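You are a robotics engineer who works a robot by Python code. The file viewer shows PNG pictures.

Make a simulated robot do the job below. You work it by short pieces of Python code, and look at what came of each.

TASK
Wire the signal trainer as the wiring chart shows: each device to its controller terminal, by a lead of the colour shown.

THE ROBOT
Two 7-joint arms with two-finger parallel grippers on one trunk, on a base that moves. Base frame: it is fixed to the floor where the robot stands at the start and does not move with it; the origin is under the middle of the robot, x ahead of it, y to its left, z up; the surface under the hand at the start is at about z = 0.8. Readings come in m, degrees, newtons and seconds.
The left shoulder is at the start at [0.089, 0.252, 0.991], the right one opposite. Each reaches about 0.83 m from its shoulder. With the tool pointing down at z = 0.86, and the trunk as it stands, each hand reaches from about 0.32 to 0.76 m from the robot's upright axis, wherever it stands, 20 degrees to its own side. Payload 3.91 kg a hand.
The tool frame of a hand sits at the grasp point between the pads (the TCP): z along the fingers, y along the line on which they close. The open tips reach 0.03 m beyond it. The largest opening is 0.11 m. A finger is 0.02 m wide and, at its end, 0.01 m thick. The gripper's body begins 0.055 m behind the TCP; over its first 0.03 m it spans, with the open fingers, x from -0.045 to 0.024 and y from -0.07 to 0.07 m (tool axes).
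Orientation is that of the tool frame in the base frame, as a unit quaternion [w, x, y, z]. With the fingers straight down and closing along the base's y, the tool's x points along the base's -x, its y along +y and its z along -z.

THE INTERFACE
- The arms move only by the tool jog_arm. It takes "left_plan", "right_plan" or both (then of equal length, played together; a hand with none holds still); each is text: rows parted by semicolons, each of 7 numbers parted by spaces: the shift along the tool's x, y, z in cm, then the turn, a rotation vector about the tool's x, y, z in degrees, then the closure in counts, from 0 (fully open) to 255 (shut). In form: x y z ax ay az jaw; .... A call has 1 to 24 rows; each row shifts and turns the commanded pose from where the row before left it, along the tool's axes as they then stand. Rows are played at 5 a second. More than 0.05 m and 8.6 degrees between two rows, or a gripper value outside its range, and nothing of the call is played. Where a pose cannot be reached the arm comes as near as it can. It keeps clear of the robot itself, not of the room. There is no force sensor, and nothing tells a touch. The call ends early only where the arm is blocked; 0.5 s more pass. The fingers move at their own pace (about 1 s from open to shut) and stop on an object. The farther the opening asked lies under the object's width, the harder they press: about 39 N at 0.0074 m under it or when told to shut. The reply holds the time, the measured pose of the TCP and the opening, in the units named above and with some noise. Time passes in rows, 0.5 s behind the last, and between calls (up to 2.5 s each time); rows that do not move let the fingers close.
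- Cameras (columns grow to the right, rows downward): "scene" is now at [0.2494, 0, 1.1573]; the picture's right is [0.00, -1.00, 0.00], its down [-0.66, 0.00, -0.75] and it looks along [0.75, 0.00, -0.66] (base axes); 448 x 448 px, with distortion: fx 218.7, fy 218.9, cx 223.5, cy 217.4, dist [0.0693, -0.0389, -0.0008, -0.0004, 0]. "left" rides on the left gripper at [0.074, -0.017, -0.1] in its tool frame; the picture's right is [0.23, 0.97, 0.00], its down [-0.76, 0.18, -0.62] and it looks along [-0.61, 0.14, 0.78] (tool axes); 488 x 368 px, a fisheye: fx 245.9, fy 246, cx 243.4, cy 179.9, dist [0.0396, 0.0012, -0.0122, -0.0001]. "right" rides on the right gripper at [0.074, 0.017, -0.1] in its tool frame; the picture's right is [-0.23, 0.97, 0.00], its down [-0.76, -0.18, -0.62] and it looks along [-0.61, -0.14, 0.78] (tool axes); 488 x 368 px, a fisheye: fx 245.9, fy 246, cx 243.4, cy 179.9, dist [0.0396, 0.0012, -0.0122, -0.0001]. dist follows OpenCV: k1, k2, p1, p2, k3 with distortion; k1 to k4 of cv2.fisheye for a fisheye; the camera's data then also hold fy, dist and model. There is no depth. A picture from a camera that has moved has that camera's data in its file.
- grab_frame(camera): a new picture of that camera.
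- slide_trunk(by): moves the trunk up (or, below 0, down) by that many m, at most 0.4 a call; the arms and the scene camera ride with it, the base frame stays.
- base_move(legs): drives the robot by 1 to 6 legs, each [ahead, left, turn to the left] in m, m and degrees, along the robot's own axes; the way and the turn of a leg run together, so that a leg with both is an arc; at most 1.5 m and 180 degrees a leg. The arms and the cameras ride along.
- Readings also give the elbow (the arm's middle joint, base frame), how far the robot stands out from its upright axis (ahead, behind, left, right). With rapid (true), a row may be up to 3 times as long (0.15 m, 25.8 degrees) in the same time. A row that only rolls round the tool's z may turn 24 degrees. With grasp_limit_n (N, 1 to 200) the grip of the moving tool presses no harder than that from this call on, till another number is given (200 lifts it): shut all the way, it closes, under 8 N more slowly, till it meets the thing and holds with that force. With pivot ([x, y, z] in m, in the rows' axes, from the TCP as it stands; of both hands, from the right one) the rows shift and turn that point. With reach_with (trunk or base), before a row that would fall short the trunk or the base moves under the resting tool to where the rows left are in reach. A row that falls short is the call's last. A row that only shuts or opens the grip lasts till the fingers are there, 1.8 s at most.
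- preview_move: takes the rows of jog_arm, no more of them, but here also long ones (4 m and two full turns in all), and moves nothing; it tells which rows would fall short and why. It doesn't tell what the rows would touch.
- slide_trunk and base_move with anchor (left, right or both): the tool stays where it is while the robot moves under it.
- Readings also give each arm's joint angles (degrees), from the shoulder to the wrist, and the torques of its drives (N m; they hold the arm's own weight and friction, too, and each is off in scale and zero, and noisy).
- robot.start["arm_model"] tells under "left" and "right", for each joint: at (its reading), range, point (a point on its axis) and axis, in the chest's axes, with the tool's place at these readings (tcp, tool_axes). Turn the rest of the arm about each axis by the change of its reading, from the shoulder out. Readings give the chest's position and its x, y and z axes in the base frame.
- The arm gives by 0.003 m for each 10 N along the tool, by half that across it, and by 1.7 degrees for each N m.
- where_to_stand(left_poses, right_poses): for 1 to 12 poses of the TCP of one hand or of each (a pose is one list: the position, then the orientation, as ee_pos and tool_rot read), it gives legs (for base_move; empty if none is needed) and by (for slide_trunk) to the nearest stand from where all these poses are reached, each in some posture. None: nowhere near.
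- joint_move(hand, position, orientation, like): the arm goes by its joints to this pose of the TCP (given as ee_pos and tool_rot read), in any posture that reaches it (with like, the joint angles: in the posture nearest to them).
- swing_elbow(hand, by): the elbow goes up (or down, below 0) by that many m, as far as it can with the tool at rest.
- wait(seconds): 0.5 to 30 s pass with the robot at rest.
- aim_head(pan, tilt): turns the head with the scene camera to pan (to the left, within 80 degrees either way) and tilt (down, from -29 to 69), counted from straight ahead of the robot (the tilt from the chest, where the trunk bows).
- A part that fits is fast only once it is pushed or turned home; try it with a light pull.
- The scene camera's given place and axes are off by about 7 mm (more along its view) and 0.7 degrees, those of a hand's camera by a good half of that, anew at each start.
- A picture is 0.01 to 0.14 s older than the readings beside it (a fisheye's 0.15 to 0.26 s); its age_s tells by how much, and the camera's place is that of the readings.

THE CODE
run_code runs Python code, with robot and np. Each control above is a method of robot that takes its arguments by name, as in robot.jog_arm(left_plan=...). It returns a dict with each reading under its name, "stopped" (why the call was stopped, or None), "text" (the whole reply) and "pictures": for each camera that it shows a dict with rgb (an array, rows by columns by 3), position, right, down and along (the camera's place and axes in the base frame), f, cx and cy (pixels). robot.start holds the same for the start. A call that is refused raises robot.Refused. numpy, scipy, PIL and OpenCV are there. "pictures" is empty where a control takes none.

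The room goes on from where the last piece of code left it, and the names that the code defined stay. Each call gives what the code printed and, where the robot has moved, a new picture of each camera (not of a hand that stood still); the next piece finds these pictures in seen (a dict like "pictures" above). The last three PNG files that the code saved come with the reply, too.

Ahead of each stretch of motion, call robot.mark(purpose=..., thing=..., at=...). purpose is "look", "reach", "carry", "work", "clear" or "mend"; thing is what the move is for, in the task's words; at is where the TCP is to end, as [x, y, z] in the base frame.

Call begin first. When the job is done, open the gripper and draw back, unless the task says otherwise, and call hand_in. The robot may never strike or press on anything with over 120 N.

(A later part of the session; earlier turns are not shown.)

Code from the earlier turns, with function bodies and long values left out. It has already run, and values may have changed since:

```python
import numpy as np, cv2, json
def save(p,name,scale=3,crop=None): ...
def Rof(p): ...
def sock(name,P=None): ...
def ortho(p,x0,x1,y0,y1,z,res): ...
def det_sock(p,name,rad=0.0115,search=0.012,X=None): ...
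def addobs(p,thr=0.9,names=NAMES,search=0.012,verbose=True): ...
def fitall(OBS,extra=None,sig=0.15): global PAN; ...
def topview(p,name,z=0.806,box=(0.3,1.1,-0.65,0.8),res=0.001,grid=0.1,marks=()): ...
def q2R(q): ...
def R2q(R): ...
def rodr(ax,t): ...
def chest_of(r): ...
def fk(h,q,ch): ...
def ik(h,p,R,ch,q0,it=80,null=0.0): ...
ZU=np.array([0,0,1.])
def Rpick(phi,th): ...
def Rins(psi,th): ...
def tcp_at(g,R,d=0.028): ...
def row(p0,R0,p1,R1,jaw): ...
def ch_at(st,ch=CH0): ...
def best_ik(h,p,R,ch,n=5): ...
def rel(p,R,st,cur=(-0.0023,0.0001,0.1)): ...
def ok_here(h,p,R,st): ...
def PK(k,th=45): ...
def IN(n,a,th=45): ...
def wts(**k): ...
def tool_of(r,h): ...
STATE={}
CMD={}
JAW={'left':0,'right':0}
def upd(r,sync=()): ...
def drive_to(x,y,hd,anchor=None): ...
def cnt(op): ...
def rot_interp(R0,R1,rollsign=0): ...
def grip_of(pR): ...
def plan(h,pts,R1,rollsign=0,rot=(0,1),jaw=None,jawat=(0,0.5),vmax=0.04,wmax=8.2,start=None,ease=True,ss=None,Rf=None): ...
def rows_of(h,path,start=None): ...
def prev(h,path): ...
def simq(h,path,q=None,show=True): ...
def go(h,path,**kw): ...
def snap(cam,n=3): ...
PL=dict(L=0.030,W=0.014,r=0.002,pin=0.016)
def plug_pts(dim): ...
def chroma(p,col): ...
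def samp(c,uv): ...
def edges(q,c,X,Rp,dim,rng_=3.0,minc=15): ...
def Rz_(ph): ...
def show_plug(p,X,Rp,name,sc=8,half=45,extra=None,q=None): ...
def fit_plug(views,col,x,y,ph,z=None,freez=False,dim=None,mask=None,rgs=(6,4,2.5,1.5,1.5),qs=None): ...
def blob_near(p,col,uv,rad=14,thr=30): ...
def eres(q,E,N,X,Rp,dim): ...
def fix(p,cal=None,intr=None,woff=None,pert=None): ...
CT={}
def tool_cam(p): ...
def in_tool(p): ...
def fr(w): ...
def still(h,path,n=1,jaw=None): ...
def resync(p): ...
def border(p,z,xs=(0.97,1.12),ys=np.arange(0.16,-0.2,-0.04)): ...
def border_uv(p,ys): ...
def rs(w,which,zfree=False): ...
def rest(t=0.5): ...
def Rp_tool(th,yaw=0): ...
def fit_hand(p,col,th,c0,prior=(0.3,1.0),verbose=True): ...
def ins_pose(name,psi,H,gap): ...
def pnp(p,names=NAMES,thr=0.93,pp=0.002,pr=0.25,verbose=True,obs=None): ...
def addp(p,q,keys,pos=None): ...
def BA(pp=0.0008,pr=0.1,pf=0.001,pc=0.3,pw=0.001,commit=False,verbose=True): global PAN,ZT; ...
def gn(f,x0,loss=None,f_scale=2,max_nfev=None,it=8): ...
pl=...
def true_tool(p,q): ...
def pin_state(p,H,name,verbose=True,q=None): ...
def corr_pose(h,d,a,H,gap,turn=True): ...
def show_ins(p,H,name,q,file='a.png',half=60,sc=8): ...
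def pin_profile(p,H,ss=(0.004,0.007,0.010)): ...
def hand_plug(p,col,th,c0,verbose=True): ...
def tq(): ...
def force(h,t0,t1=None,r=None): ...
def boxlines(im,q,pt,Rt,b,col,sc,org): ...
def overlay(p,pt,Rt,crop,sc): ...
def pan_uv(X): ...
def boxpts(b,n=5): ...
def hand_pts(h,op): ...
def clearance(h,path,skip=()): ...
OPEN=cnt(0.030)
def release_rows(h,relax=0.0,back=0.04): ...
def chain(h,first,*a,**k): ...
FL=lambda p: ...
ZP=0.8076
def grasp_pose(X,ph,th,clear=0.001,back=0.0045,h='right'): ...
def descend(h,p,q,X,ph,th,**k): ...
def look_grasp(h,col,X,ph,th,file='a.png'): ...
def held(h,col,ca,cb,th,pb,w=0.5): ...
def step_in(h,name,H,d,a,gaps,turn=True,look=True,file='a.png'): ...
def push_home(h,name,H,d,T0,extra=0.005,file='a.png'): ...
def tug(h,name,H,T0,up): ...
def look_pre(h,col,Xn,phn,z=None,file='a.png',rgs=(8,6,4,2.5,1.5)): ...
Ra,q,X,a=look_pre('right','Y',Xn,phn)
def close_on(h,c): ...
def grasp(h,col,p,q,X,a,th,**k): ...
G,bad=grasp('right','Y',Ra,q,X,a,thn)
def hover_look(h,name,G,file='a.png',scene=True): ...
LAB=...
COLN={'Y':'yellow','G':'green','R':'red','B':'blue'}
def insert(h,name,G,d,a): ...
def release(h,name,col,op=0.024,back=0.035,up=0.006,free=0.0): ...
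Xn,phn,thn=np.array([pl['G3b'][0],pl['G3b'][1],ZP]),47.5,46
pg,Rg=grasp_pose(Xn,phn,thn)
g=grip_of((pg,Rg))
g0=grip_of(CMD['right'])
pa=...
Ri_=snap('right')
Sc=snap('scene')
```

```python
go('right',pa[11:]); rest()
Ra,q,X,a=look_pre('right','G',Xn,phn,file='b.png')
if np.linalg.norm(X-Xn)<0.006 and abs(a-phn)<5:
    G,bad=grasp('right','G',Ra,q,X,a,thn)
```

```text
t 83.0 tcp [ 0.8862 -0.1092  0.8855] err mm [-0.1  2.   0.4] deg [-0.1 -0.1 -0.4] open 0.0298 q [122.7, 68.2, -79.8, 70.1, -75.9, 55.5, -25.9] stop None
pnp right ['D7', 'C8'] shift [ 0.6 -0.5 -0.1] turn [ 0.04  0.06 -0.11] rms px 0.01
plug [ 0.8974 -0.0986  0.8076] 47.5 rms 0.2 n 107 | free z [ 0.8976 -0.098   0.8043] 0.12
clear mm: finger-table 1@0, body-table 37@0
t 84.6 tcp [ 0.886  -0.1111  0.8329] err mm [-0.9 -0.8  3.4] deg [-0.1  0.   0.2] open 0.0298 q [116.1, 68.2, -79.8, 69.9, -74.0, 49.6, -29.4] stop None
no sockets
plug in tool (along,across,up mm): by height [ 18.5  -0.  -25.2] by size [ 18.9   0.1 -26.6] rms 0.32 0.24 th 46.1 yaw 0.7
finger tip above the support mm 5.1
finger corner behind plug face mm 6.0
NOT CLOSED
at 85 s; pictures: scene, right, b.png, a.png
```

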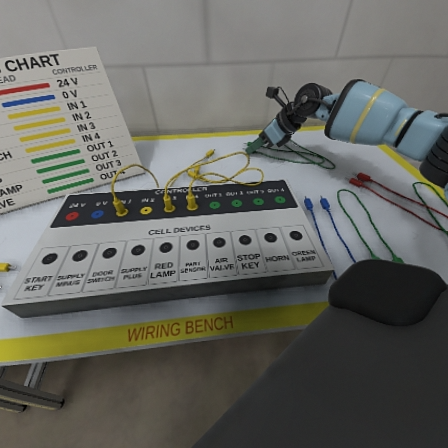

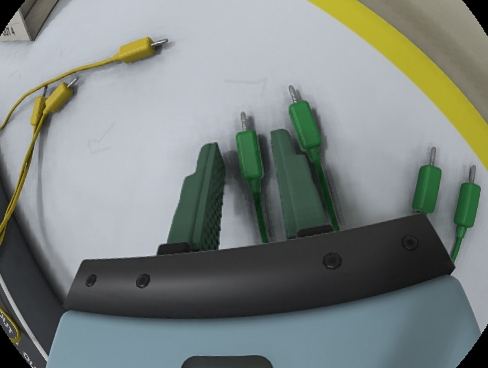

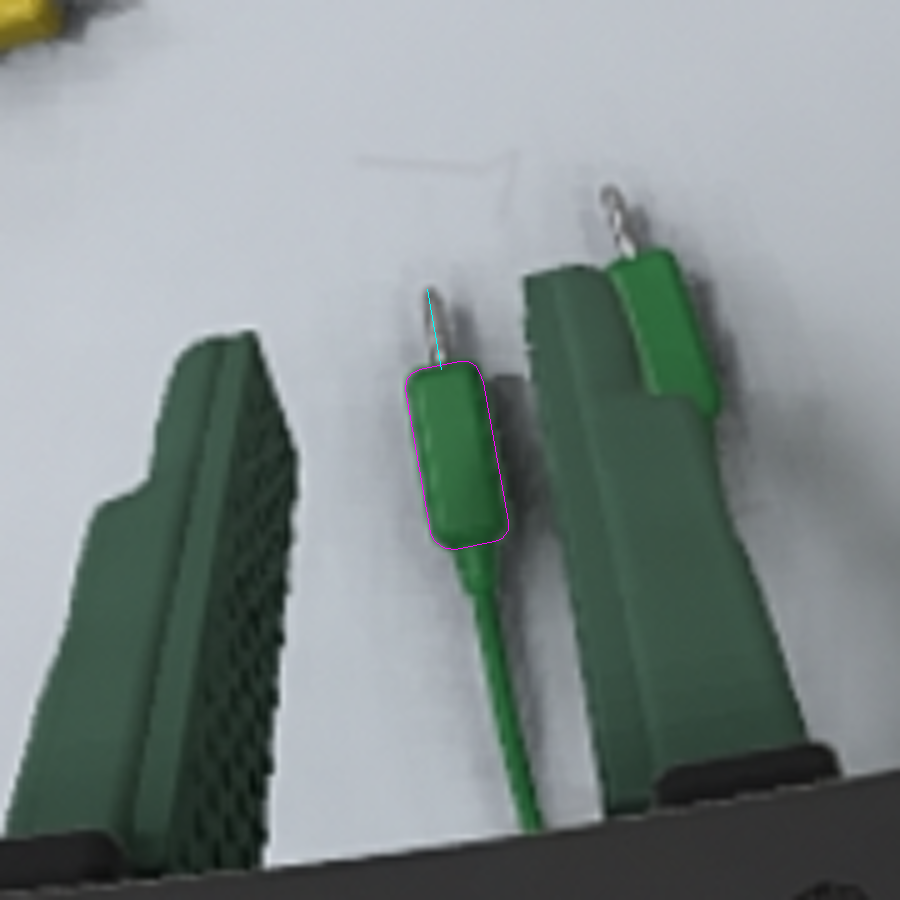

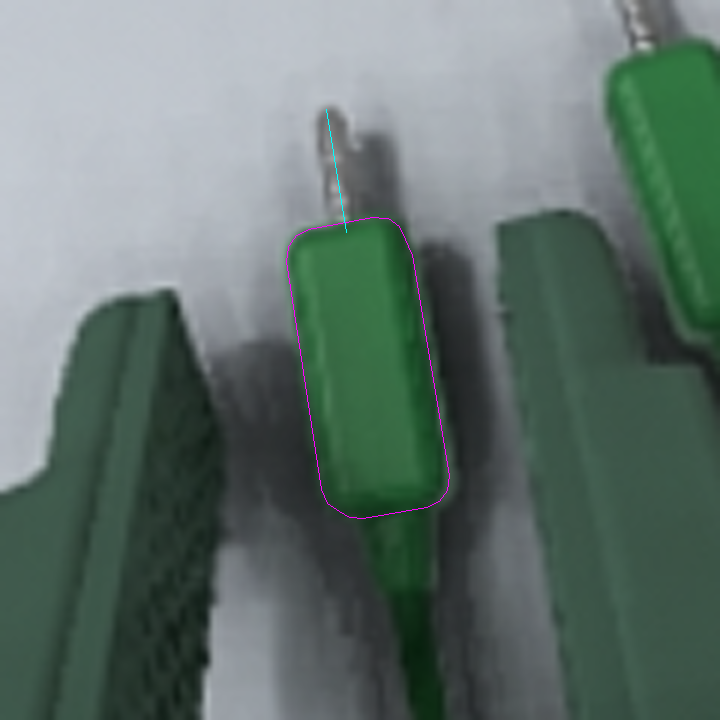

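```python
SB={'Y':0.0,'G':0.0016,'R':0.0,'B':0.0}
def finish_grasp(h,col,X,a,th,first=None,tries=2):
    for k in range(tries+1):
        ca,cb,th2,pb=first if (k==0 and first) else look_grasp(h,col,X,a,th)
        cam=in_tool(pb)['position']; cb=cb+(cam-cb)/np.linalg.norm(cam-cb)*SB[col]; cm=(ca+cb)/2
        Rp=Rp_tool(th2); u=Rp.T@cm; t=np.radians(th2); fwd=0.0296*np.cos(t)+0.01*np.sin(t); low=0.0296*np.sin(t)+0.009*np.cos(t)
        bk=u[0]+PL['L']/2-fwd; cl=-u[2]+0.006-low; print('behind face %.1f, above support %.1f, across %.1f mm'%(bk*1e3,cl*1e3,u[1]*1e3))
        if 0.0025<bk<0.008 and cl<0.0027 and abs(u[1])<0.006: break
        if k==tries: print('NOT CLOSED'); return None
        p,R=CMD[h]; dv=R@Rp@np.array([(bk-0.0045)*0.75,u[1]*0.75,-(cl-0.001)*0.9]); go(h,[(p+dv,R,JAW[h])]); rest()
    close_on(h,cm); c0,H,pc=held(h,col,ca,cb,th2,pb); return dict(c0=c0,H=H,th=th2,col=col,p=pc)
def grasp(h,col,p,q,X,a,th,**k):
    descend(h,p,q,X,a,th,**k); return finish_grasp(h,col,X,a,th)
G=finish_grasp('right','G',X,a,thn,first=bad)
pi_,Ri=ins_pose('C6',35,G['H'],0.009); g0=grip_of(CMD['right']); g1=grip_of((pi_,Ri))
pa=plan('right',[g0+[-0.003,0.0,0.05],[0.80,-0.04,0.99],[0.68,0.04,1.01],g1+[0.004,-0.002,0.055],g1],Ri,rollsign=-1,rot=(0.08,0.85),wmax=9.5)
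t=prev('right',pa); pe,Re_=ins_pose('C6',35,G['H'],-0.014); clearance('right',pa+[(pe,Re_,OPEN)]); simq('right',pa)
```

```text
behind face 5.6, above support 3.6, across -0.0 mm
t 85.7 tcp [ 0.8871 -0.1098  0.8311] err mm [-0.4 -0.1  3.9] deg [-0.1  0.   0. ] open 0.0298 q [115.9, 67.8, -79.8, 69.4, -73.9, 49.4, -29.6] stop None
no sockets
plug in tool (along,across,up mm): by height [ 17.    0.3 -23.4] by size [ 17.3   0.4 -24.6] rms 0.29 0.25 th 46.1 yaw 0.6
finger tip above the support mm 3.0
behind face 4.1, above support 1.6, across 0.3 mm
t 86.8 tcp [ 0.8869 -0.11    0.8311] err mm [-0.6 -0.3  3.9] deg [-0.1  0.   0. ] open 0.0116 q [115.8, 67.8, -79.8, 69.4, -73.9, 49.4, -29.6] stop None
no sockets
no sockets
hand rose mm -0.0 opening 0.0116
in hand: along, across, up, yaw [ 0.07  0.45 -0.   -0.01] n 49 rms 0.21
preview 23 rows: every row is in reach
clear mm: finger-box 5@23, finger-table 17@0, finger-plug 20@23, cam-box 32@23
   5 [123.  71. -69.  82. -86.  64. -52.] 0.0 elbow [ 0.5  -0.33  1.  ]
   11 [126.  73. -62. 105. -95.  74. -83.] 0.0 elbow [ 0.49 -0.34  1.01]
   17 [ 129.   68.  -60.  127. -103.   84. -111.] 0.0 elbow [ 0.51 -0.32  1.02]
   22 [ 117.   69.  -71.  142. -124.   77. -117.] 0.0 elbow [ 0.5  -0.32  0.98]
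at 87 s; pictures: scene, right, a.png
```

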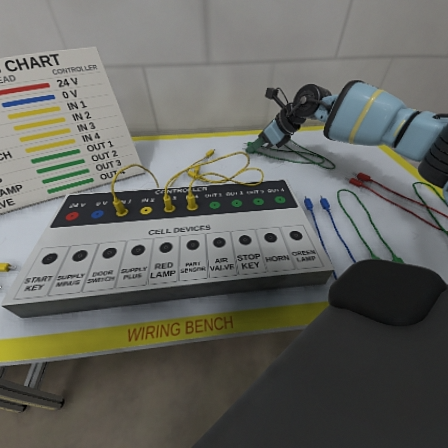

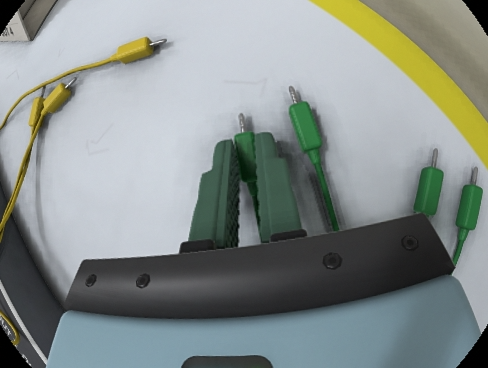

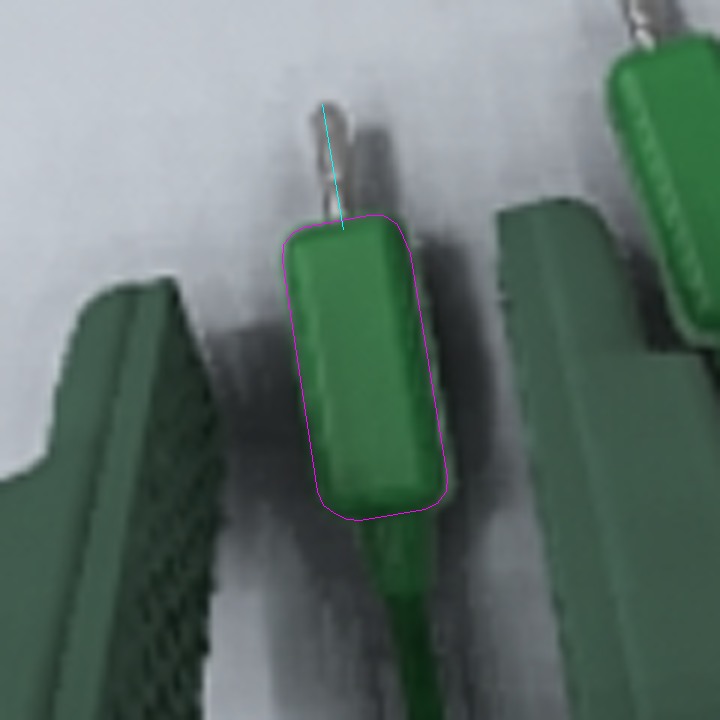

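```python
def carry(h,name,G,psi,vias,rollsign,rot=(0.08,0.85),gap=0.009,wmax=None,run=True,last=(0.004,0,0.055),thing=None):
    pi_,Ri=ins_pose(name,psi,G['H'],gap); g1=grip_of((pi_,Ri)); pts=list(vias)+[g1+np.array(last),g1]
    for w in ([wmax] if wmax else (8.2,9,10,11,12)):
        pa=plan(h,pts,Ri,rollsign=rollsign,rot=rot,wmax=w,vmax=0.04*w/8.2)
        if len(pa)<=24: break
    pe,Re_=ins_pose(name,psi,G['H'],-0.020); out=(pe-Re_[:,2]*0.03+ZU*0.012,Re_,255)
    t=prev(h,pa+[(pe,Re_,255),out]); clearance(h,pa+[(pe+ZU*0.006,Re_,cnt(0.024))]); print('roll',round(rot_interp(CMD[h][1],Ri,rollsign)[1]),'w',w,'end q',simq(h,pa,show=False)[0].round())
    if run and 'every row' in t:
        robot.mark(purpose='carry',thing=thing or '%s plug to %s'%(COLN[G['col']],LAB[name]),at=FL(pi_))
        go(h,pa,**({'rapid':True} if w>8.3 else {})); rest(); return hover_look(h,name,G)
    return pa
out=carry('right','C6',G,55,[g0+[-0.003,0.0,0.05],[0.80,-0.04,0.99],[0.68,0.04,1.01]],-1)
save(snap('scene'),'b.png',3)
```

```text
preview 24 rows: every row is in reach
clear mm: finger-box 5@22, finger-table 22@0, finger-plug 29@22, cam-box 32@22
roll -185 w 10 end q [ 109.   77.  -63.  136. -108.   60. -147.]
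t 92.3 tcp [0.6153 0.0586 0.9062] err mm [1.8 3.  0.9] deg [ 0.4 -0.1 -0.5] open 0.0116 q [122.7, 77.1, -77.5, 136.2, -108.4, 57.0, -144.7] stop None
in hand: along, across, up, yaw [ 0.1   0.12  0.01 -0.02] n 38 rms 0.27
slip since grasp mm 0.03
pnp right ['D1', 'D2', 'D3', 'D4', 'D5', 'D6', 'C6', 'C7', 'C8'] shift [0.7 0.7 0.2] turn [0.05 0.05 0.08] rms px 0.13
C6 tip offset mm: ahead 3.1 left 1.8 up 11.3  lean deg: ahead 0.2 left 0.3
at 93 s; pictures: scene, right, a.png, b.png
```

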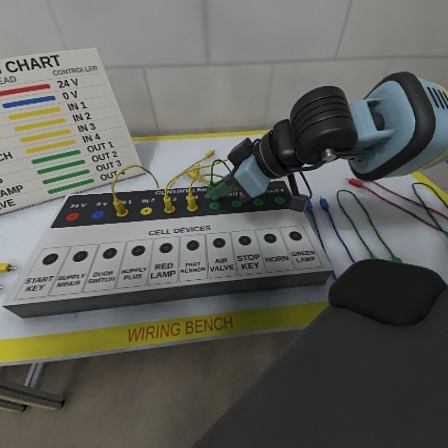

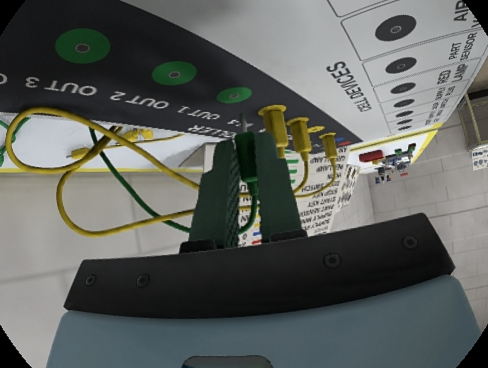

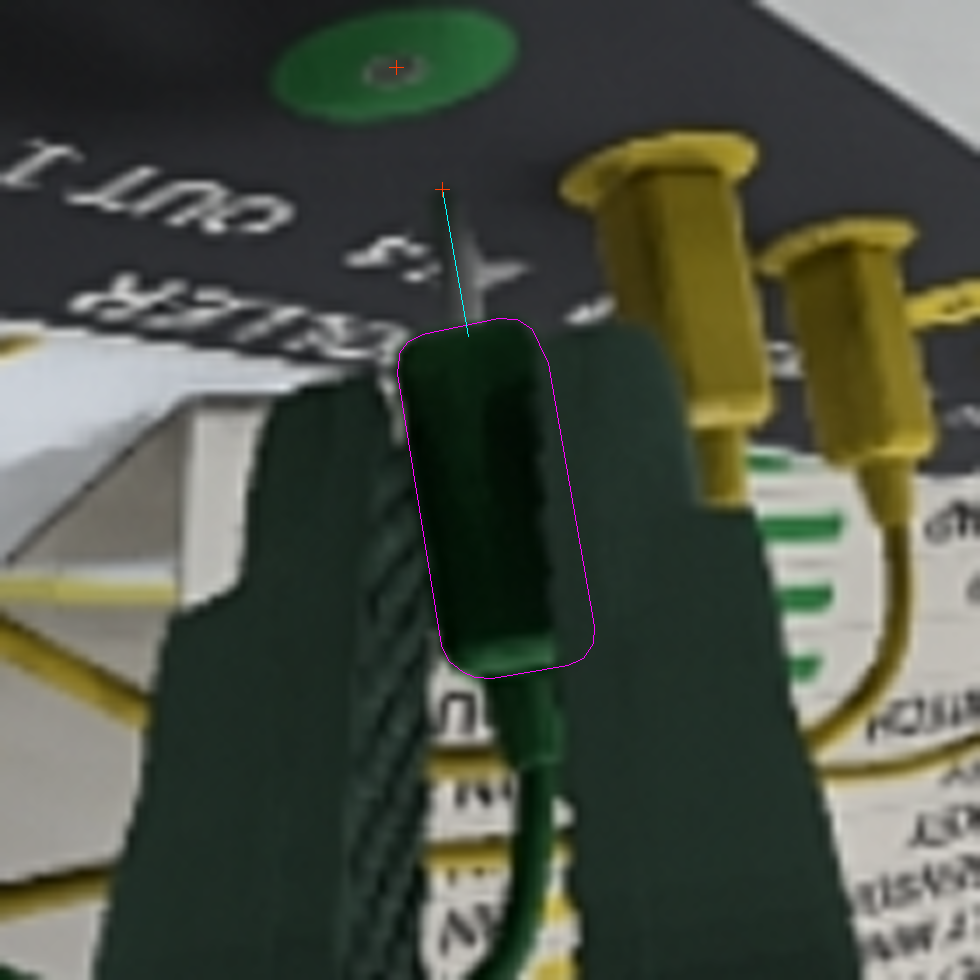

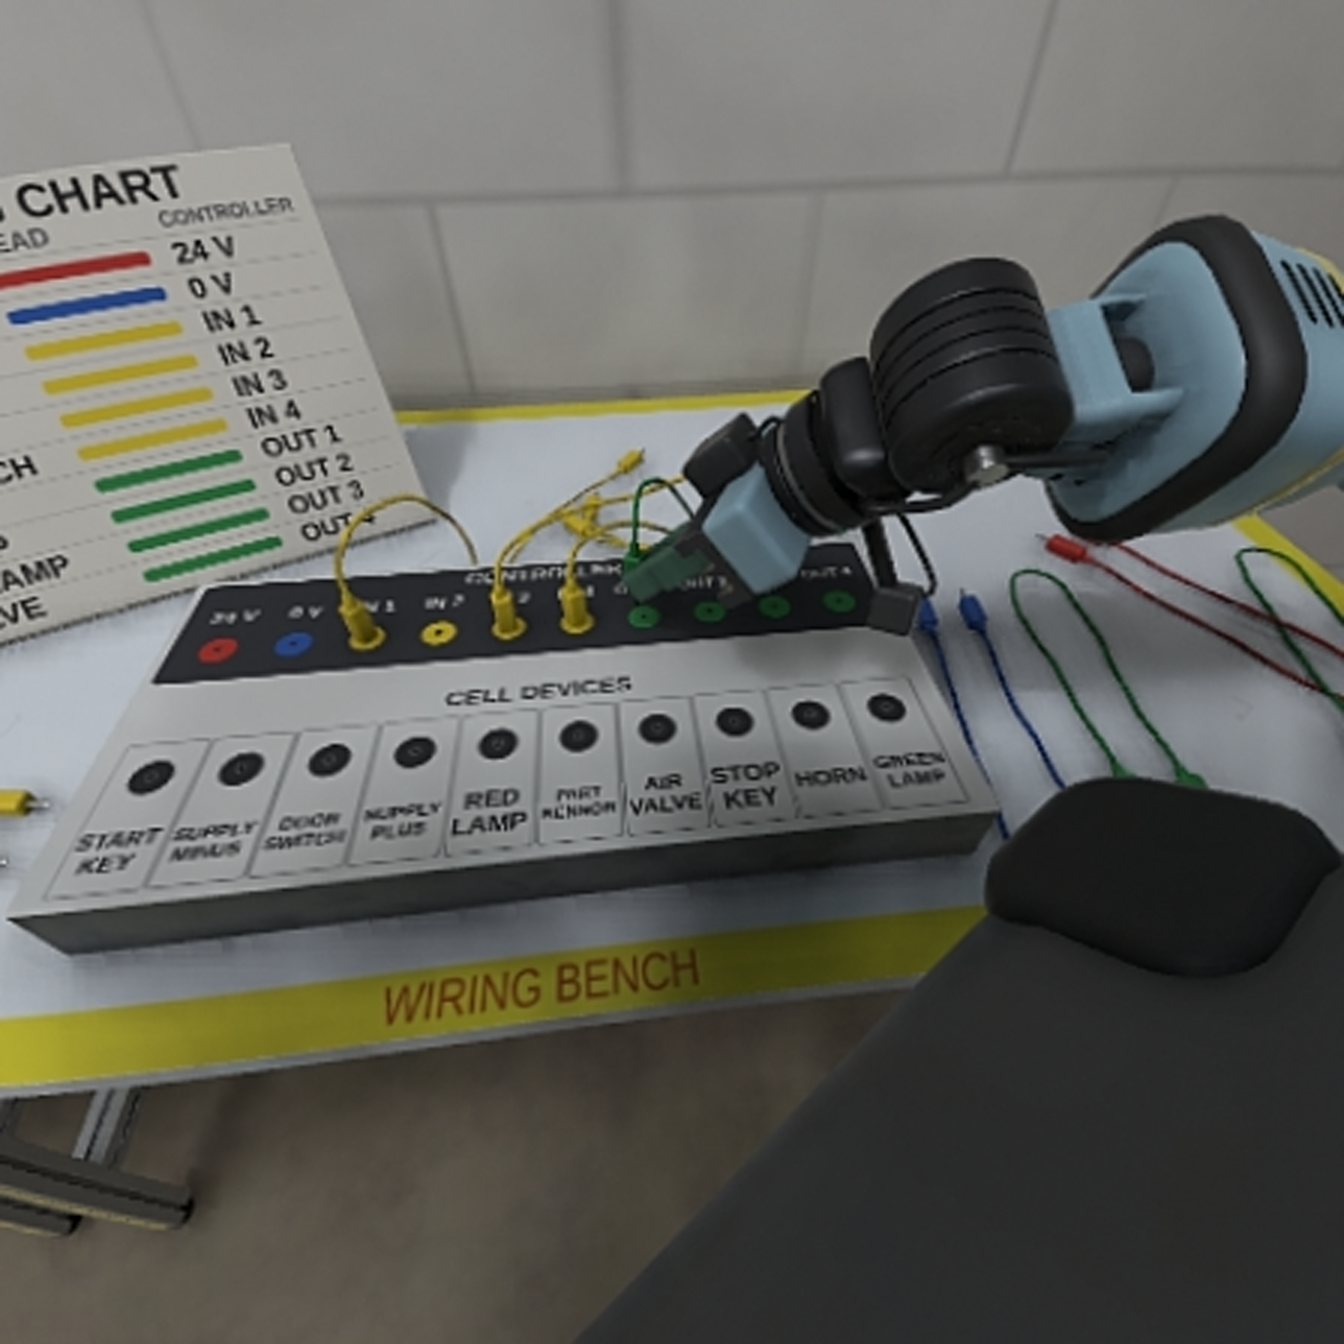

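```python
d,a,Rd=out
ok,d,a,T0=insert('right','C6',G,d,a); print(ok)
```

```text
t 93.8 tcp [0.6121 0.0563 0.8975] err mm [-1.1  3.1  0.9] deg [ 0.  -0.2 -0.3] open 0.0116 q [121.6, 77.8, -78.1, 136.8, -110.0, 56.6, -144.7] stop None
pnp right ['D2', 'D3', 'D4', 'D5', 'D6', 'C6', 'C7', 'C8'] shift [0.1 0.4 0.2] turn [ 0.08  0.17 -0.01] rms px 0.13
C6 tip offset mm: ahead -0.4 left -0.0 up 2.4  lean deg: ahead -0.1 left -0.4
t 95.2 tcp [0.6127 0.0561 0.8922] err mm [-0.6  2.6  4.5] deg [ 0.1 -0.4 -0.4] open 0.0116 q [120.6, 78.0, -78.5, 137.2, -112.0, 55.7, -144.0] stop None
pnp right ['D3', 'D4', 'D5', 'D6', 'C7', 'C8'] shift [-0.4  0.1  0.1] turn [ 0.04 -0.02 -0.05] rms px 0.09
C6 tip offset mm: ahead -0.3 left 0.0 up -3.9  lean deg: ahead 0.3 left -0.6
force [ 1.9 -1.   3.3]
t 96.7 tcp [0.6122 0.0549 0.8815] err mm [-1.1  1.4  9.7] deg [ 0.9 -1.1 -0.4] open 0.0116 q [118.4, 78.7, -79.1, 137.7, -115.3, 53.3, -143.1] stop None
force [ 2.8 -0.2 15.3]
pnp right ['D4', 'D5', 'D6', 'D7', 'C7', 'C8'] shift [0.5 0.6 0. ] turn [ 0.08 -0.27 -0.16] rms px 0.1
C6 tip offset mm: ahead -0.2 left -0.1 up -13.5  lean deg: ahead 1.5 left -0.9
True
at 97 s; pictures: scene, right, a.png
```

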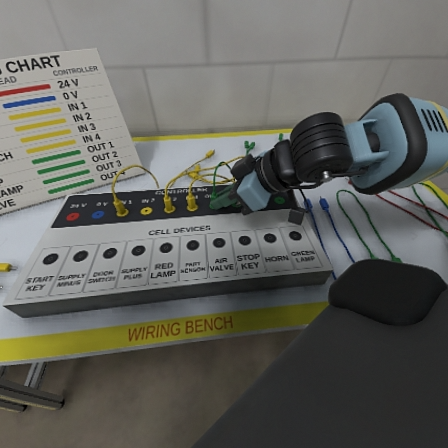

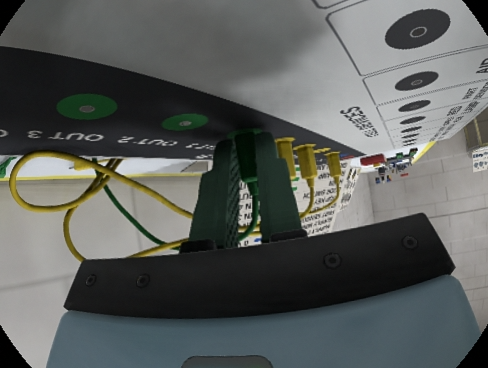

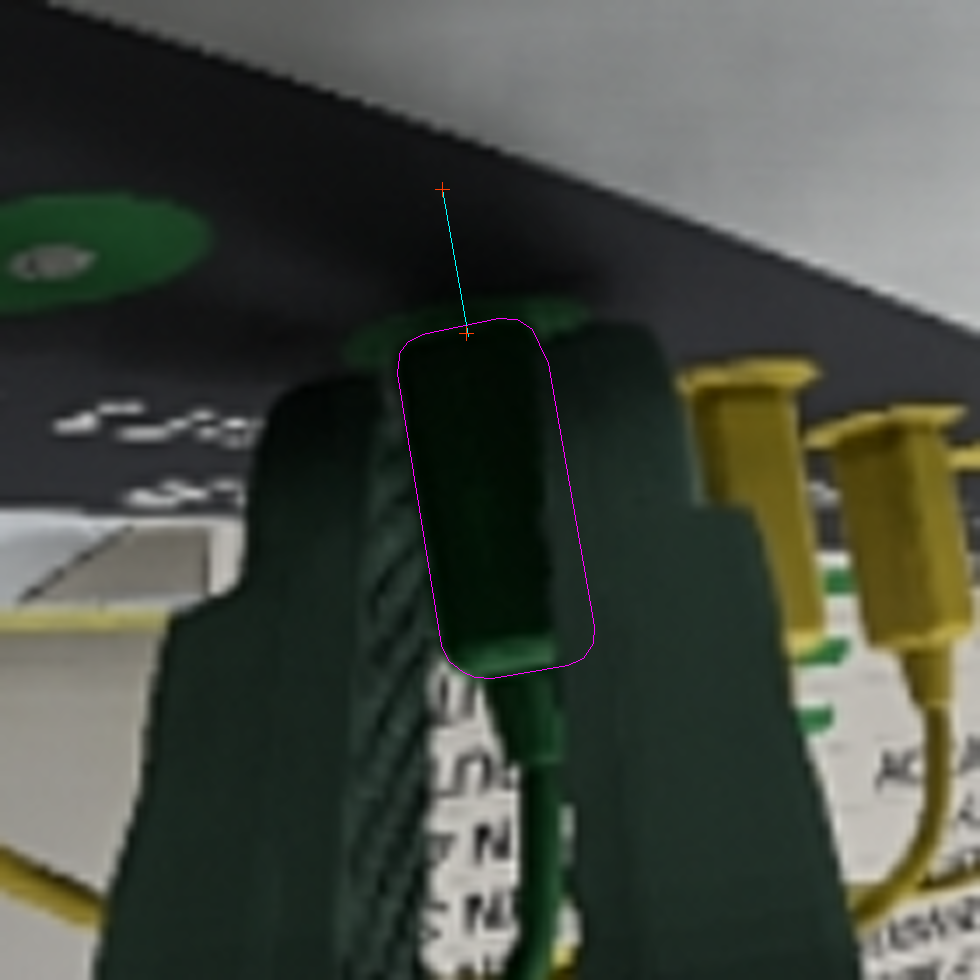

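```python
release('right','C6','G',free=0.001)
Xn,phn,thn=np.array([0.95,-0.23,ZP]),15,46
pg,Rg=grasp_pose(Xn,phn,thn); g=grip_of((pg,Rg)); g0=grip_of(CMD['right'])
pa=plan('right',[g0+[-0.003,-0.005,0.06],[0.67,-0.02,1.03],[0.82,-0.14,1.02],g+[0,0,0.12],g+[0,0,0.055]],Rg,rollsign=1,rot=(0.1,0.85),jaw=OPEN)
t=prev('right',pa); clearance('right',pa)
robot.mark(purpose='reach',thing='plug of the second green lead',at=FL(pg))
go('right',pa[:15]); rest()
Ri_=snap('right'); Sc=snap('scene'); save(Ri_,'a.png',3); save(Sc,'b.png',6,(90,110,360,250))
topview(Sc,'c.png',z=0.806,box=(0.55,1.03,-0.4,0.25),res=0.0006,grid=0.05)
```

```text
t 98.6 tcp [0.5968 0.0378 0.9105] err mm [-2.   4.9  0.7] deg [0.1 0.  0. ] open 0.0246 q [122.0, 82.2, -75.1, 139.8, -105.2, 57.3, -147.0] stop None
preview 31 rows: every row is in reach
clear mm: finger-plug 31@0
t 102.2 tcp [ 0.7365 -0.1025  1.0483] err mm [-2.2 -0.9  1.5] deg [0.4 0.3 0.1] open 0.0299 q [132.6, 80.6, -63.7, 105.9, -90.6, 79.5, -75.5] stop None
at 103 s; pictures: scene, right, a.png, b.png, c.png
```

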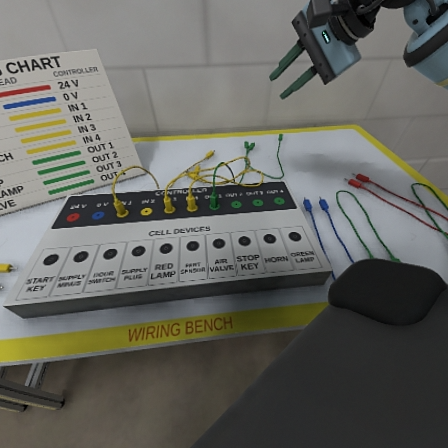

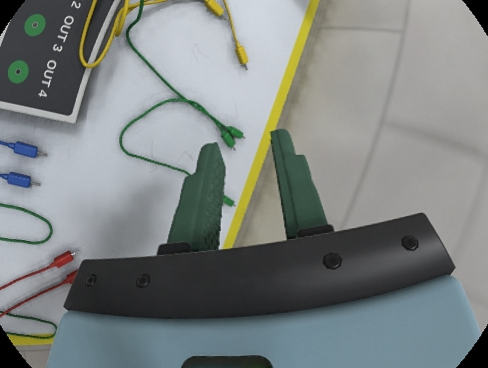

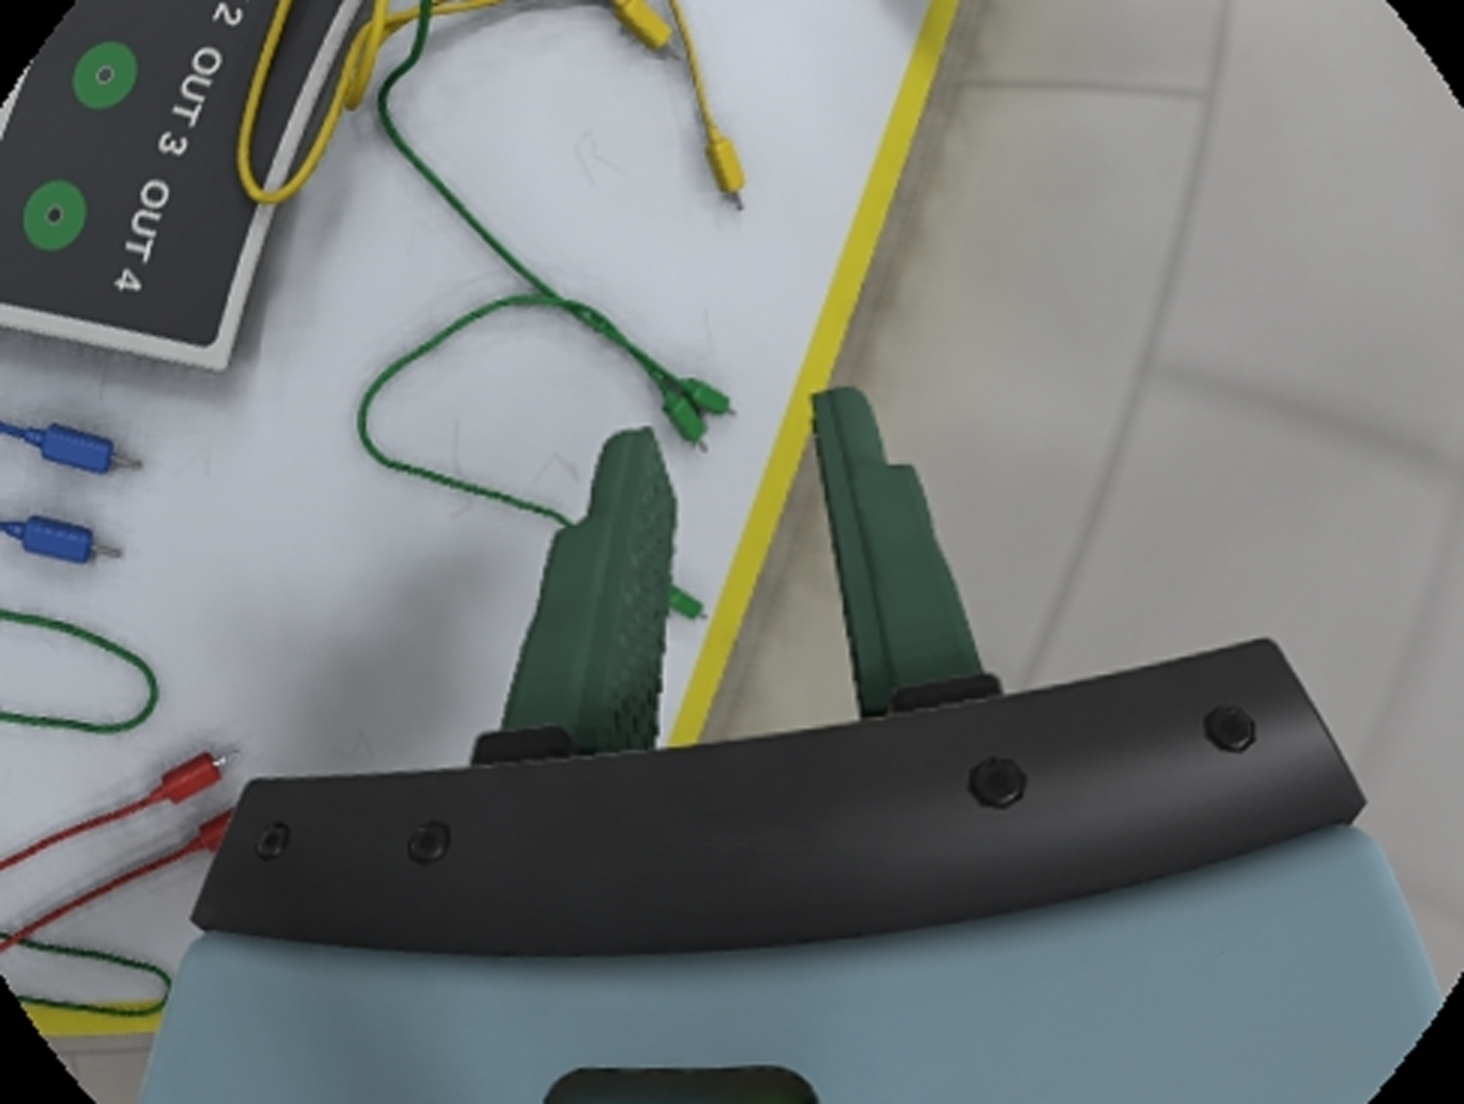

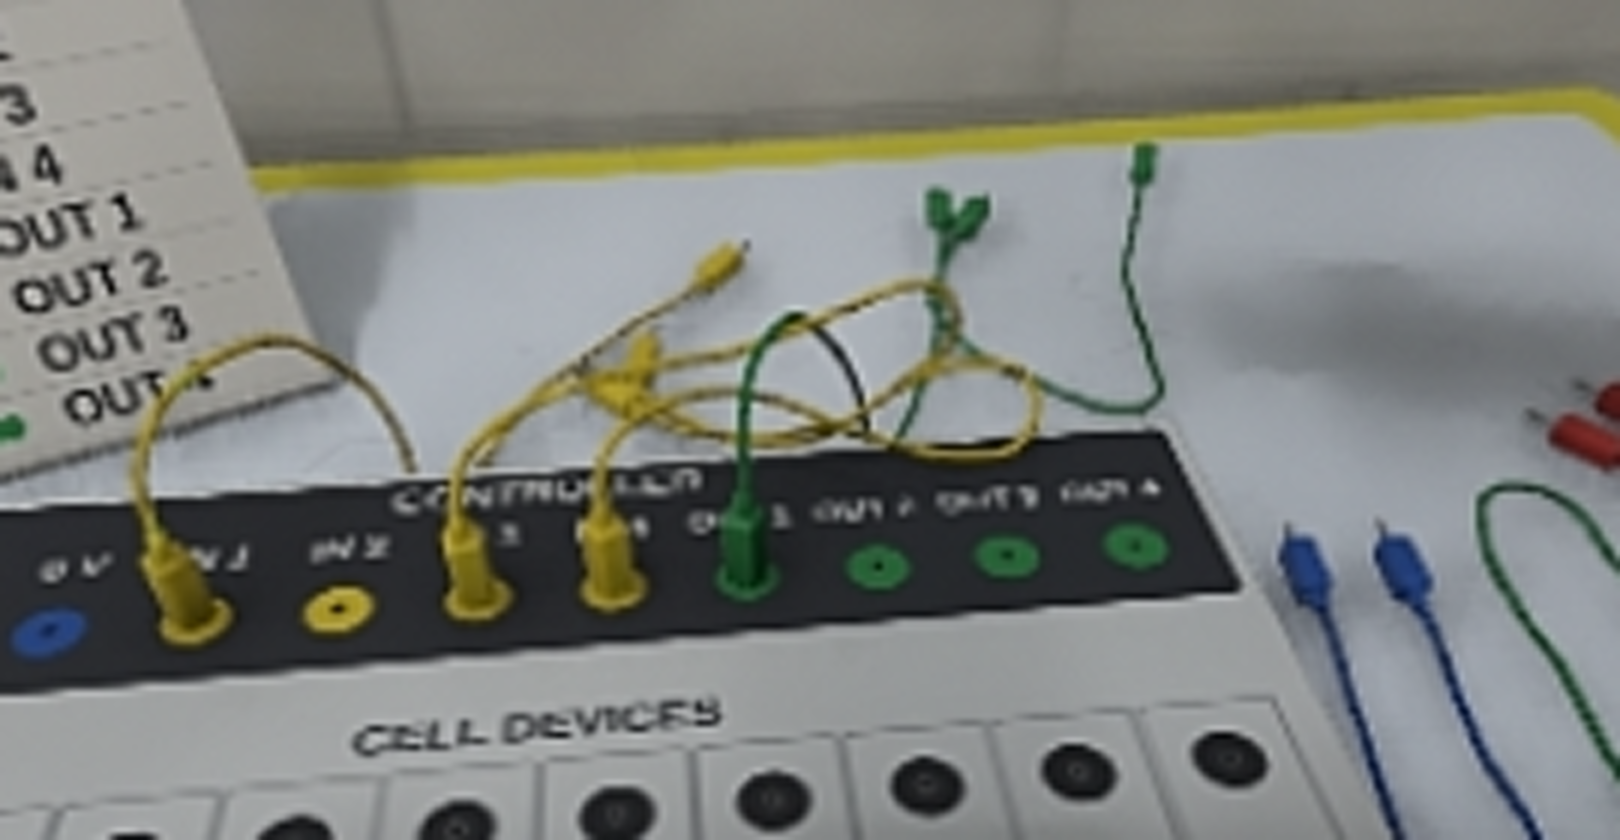

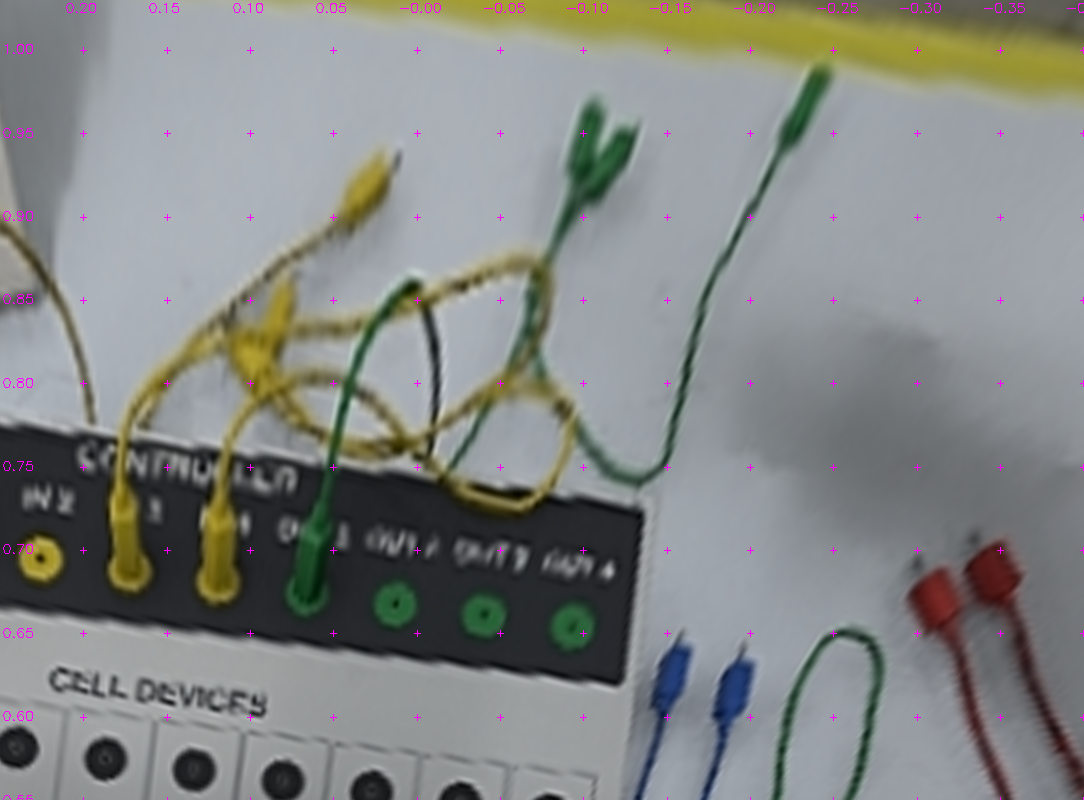

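```python
Xn,phn,e,_=fit_plug([Sc],'G',0.962,-0.232,-25,z=ZP,rgs=(3,2,1.5)); print(Xn,phn,e); phn=-24
pg,Rg=grasp_pose(Xn,phn,thn); g=grip_of((pg,Rg))
def approach(h,vias,Xn,phn,thn,rollsign,rot=(0,0.85),run=True,hover=0.055,jaw=None,thing=None):
    pg,Rg=grasp_pose(Xn,phn,thn,h=h); g=grip_of((pg,Rg)); jaw=OPEN if jaw is None else jaw
    for w in(8.2,9,10,11,12):
        pa=plan(h,list(vias)+[g+[0,0,hover+0.06],g+[0,0,hover]],Rg,rollsign=rollsign,rot=rot,jaw=jaw,wmax=w,vmax=0.04*w/8.2)
        if len(pa)<=24: break
    t=prev(h,pa+[(pg,Rg,jaw)]); clearance(h,pa+[(pg,Rg,jaw)]); print('roll',round(rot_interp(CMD[h][1],Rg,rollsign)[1]),'w',w,'end q',simq(h,pa,show=False)[0].round())
    if run and 'every row' in t:
        if thing: robot.mark(purpose='reach',thing=thing,at=FL(pg))
        go(h,pa,**({'rapid':True} if w>8.3 else {})); rest(); return True
    return False
if approach('right',[[0.88,-0.19,0.99]],Xn,phn,thn,1):
    Ra,q,X,a=look_pre('right','G',Xn,phn,file='b.png')
    if np.linalg.norm(X-Xn)<0.012 and abs(a-phn)<10: G=grasp('right','G',Ra,q,X,a,thn,clear=0.0003)
```

```text
[ 0.992  -0.2439  0.8076] -21.295396885594986 0.6422653047652637
preview 21 rows: every row is in reach
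clear mm: finger-table 1@20, body-table 37@20
roll 136 w 8.2 end q [ 125.   53.  -81.   46. -126.   62.   47.]
t 107.2 tcp [ 0.9733 -0.2357  0.8863] err mm [-2.6  1.3  1.2] deg [ 0.2  0.1 -0.2] open 0.0299 q [118.6, 52.5, -66.2, 46.3, -135.0, 66.4, 44.0] stop None
no sockets
plug [ 0.992  -0.2439  0.8076] -24.0 rms 0.0 n 0 | free z [ 0.992  -0.2439  0.8076] 0.0
clear mm: finger-table 0@0, body-table 36@0
t 108.9 tcp [ 0.9756 -0.2347  0.8297] err mm [-1.3  2.2  0.6] deg [ 0.  -0.2 -0.2] open 0.0299 q [112.5, 52.3, -66.6, 46.1, -135.9, 60.7, 47.9] stop None
no sockets
plug in tool (along,across,up mm): by height [ 19.2  -0.5 -22.2] by size [ 19.2  -0.5 -22.2] rms 0.0 0.0 th 45.7 yaw -0.2
finger tip above the support mm 0.7
behind face 6.0, above support -0.0, across -0.6 mm
t 109.9 tcp [ 0.9757 -0.2345  0.8296] err mm [-1.2  2.4  0.5] deg [ 0.  -0.1 -0.2] open 0.0022 q [112.6, 52.3, -66.6, 46.1, -135.9, 60.7, 47.9] stop None
no sockets
no sockets
hand rose mm 0.02 opening 0.0021
numpy/_core/fromnumeric.py:3860: RuntimeWarning: Mean of empty slice.
  return _methods._mean(a, axis=axis, dtype=dtype,
numpy/_core/_methods.py:144: RuntimeWarning: invalid value encountered in scalar divide
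  ret = ret.dtype.type(ret / rcount)
in hand: along, across, up, yaw [0. 0. 0. 0.] n 0 rms nan
at 111 s; pictures: scene, right, b.png, a.png
```

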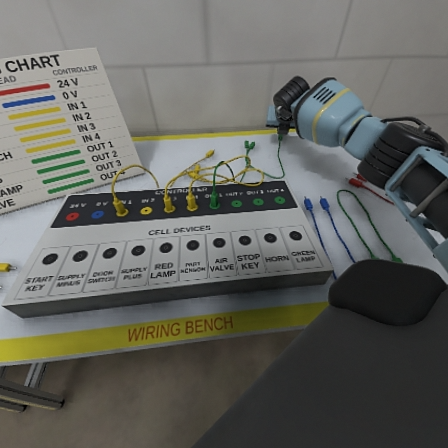

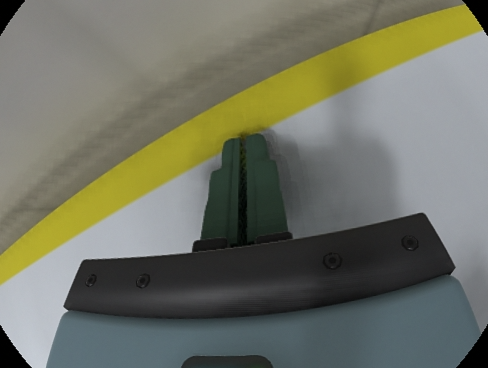

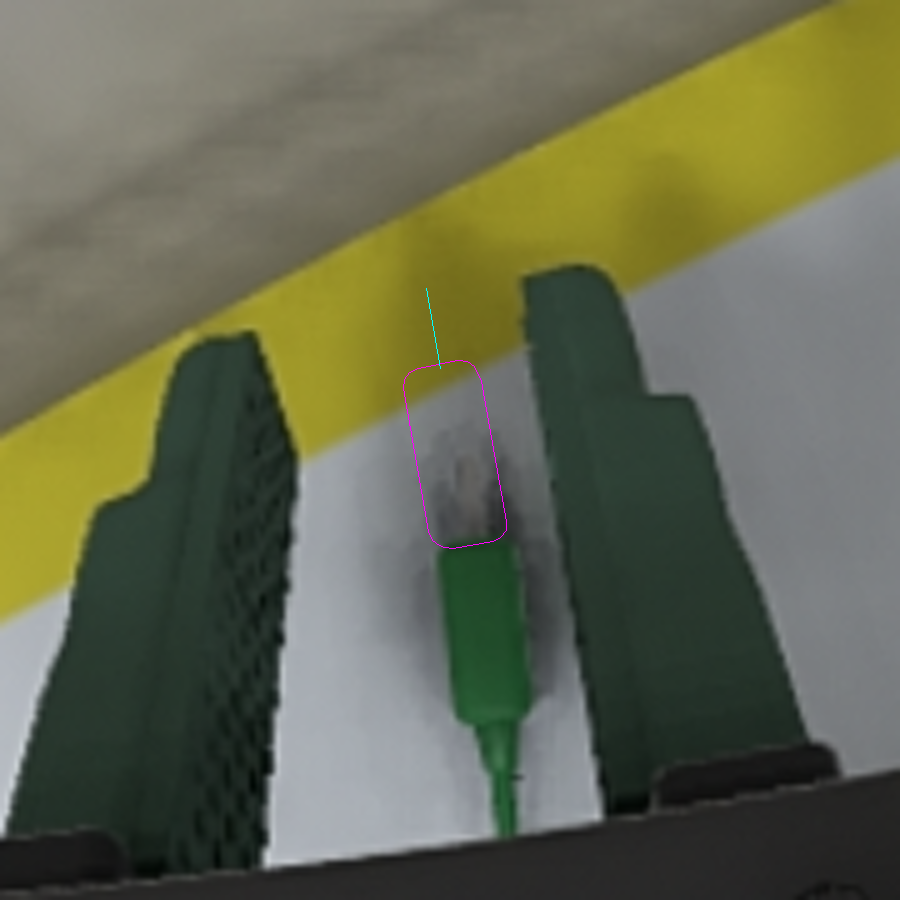

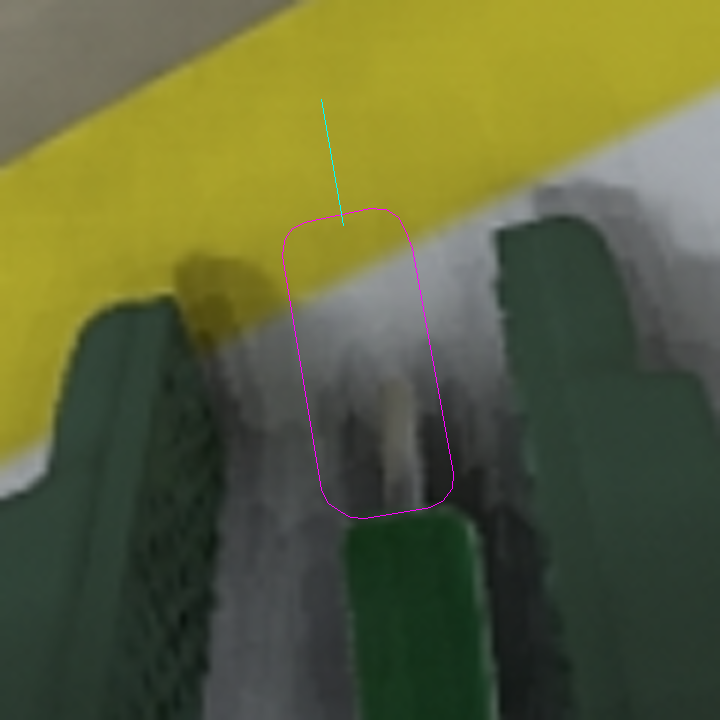

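```python
_chroma=chroma
def chroma(p,col):
    if col!='G': return _chroma(p,col)
    im=p['rgbf']; return im[...,1]-(im[...,0]+im[...,2])/2-np.maximum(im[...,0]-im[...,2],0)
_fit_plug=fit_plug
def fit_plug(*a,strict=True,**k):
    r=_fit_plug(*a,**k); n=sum(len(E) for E,N in r[3])
    if strict and (n<25 or r[2]>0.8): raise RuntimeError('poor plug fit: n=%d rms=%.2f at %s'%(n,r[2],r[0]))
    return r
robot.mark(purpose='mend',thing='plug of the second green lead',at=[0.950,-0.222,0.83])
p,R=CMD['right']; go('right',[(p,R,OPEN)]); rest()
Rb=snap('right'); print(STATE['right_opening']); save(Rb,'a.png',5,(160,90,340,270))
X,a,e,ed=fit_plug([Rb],'G',0.9655,-0.232,-27,z=ZP,rgs=(8,6,4,2.5,1.5),strict=False); print(X,a,e,len(ed[0][0])); show_plug(Rb,X,Rz_(a),'b.png',half=70,sc=6)
```

```text
t 111.3 tcp [ 0.9756 -0.2345  0.8296] err mm [-1.3  2.4  0.5] deg [ 0.  -0.1 -0.2] open 0.0298 q [112.6, 52.3, -66.6, 46.1, -135.9, 60.7, 47.9] stop None
0.0298
[ 0.9616 -0.2281  0.8076] -27.624307839545835 0.1882459622297977 153
at 112 s; pictures: scene, right, a.png, b.png
```

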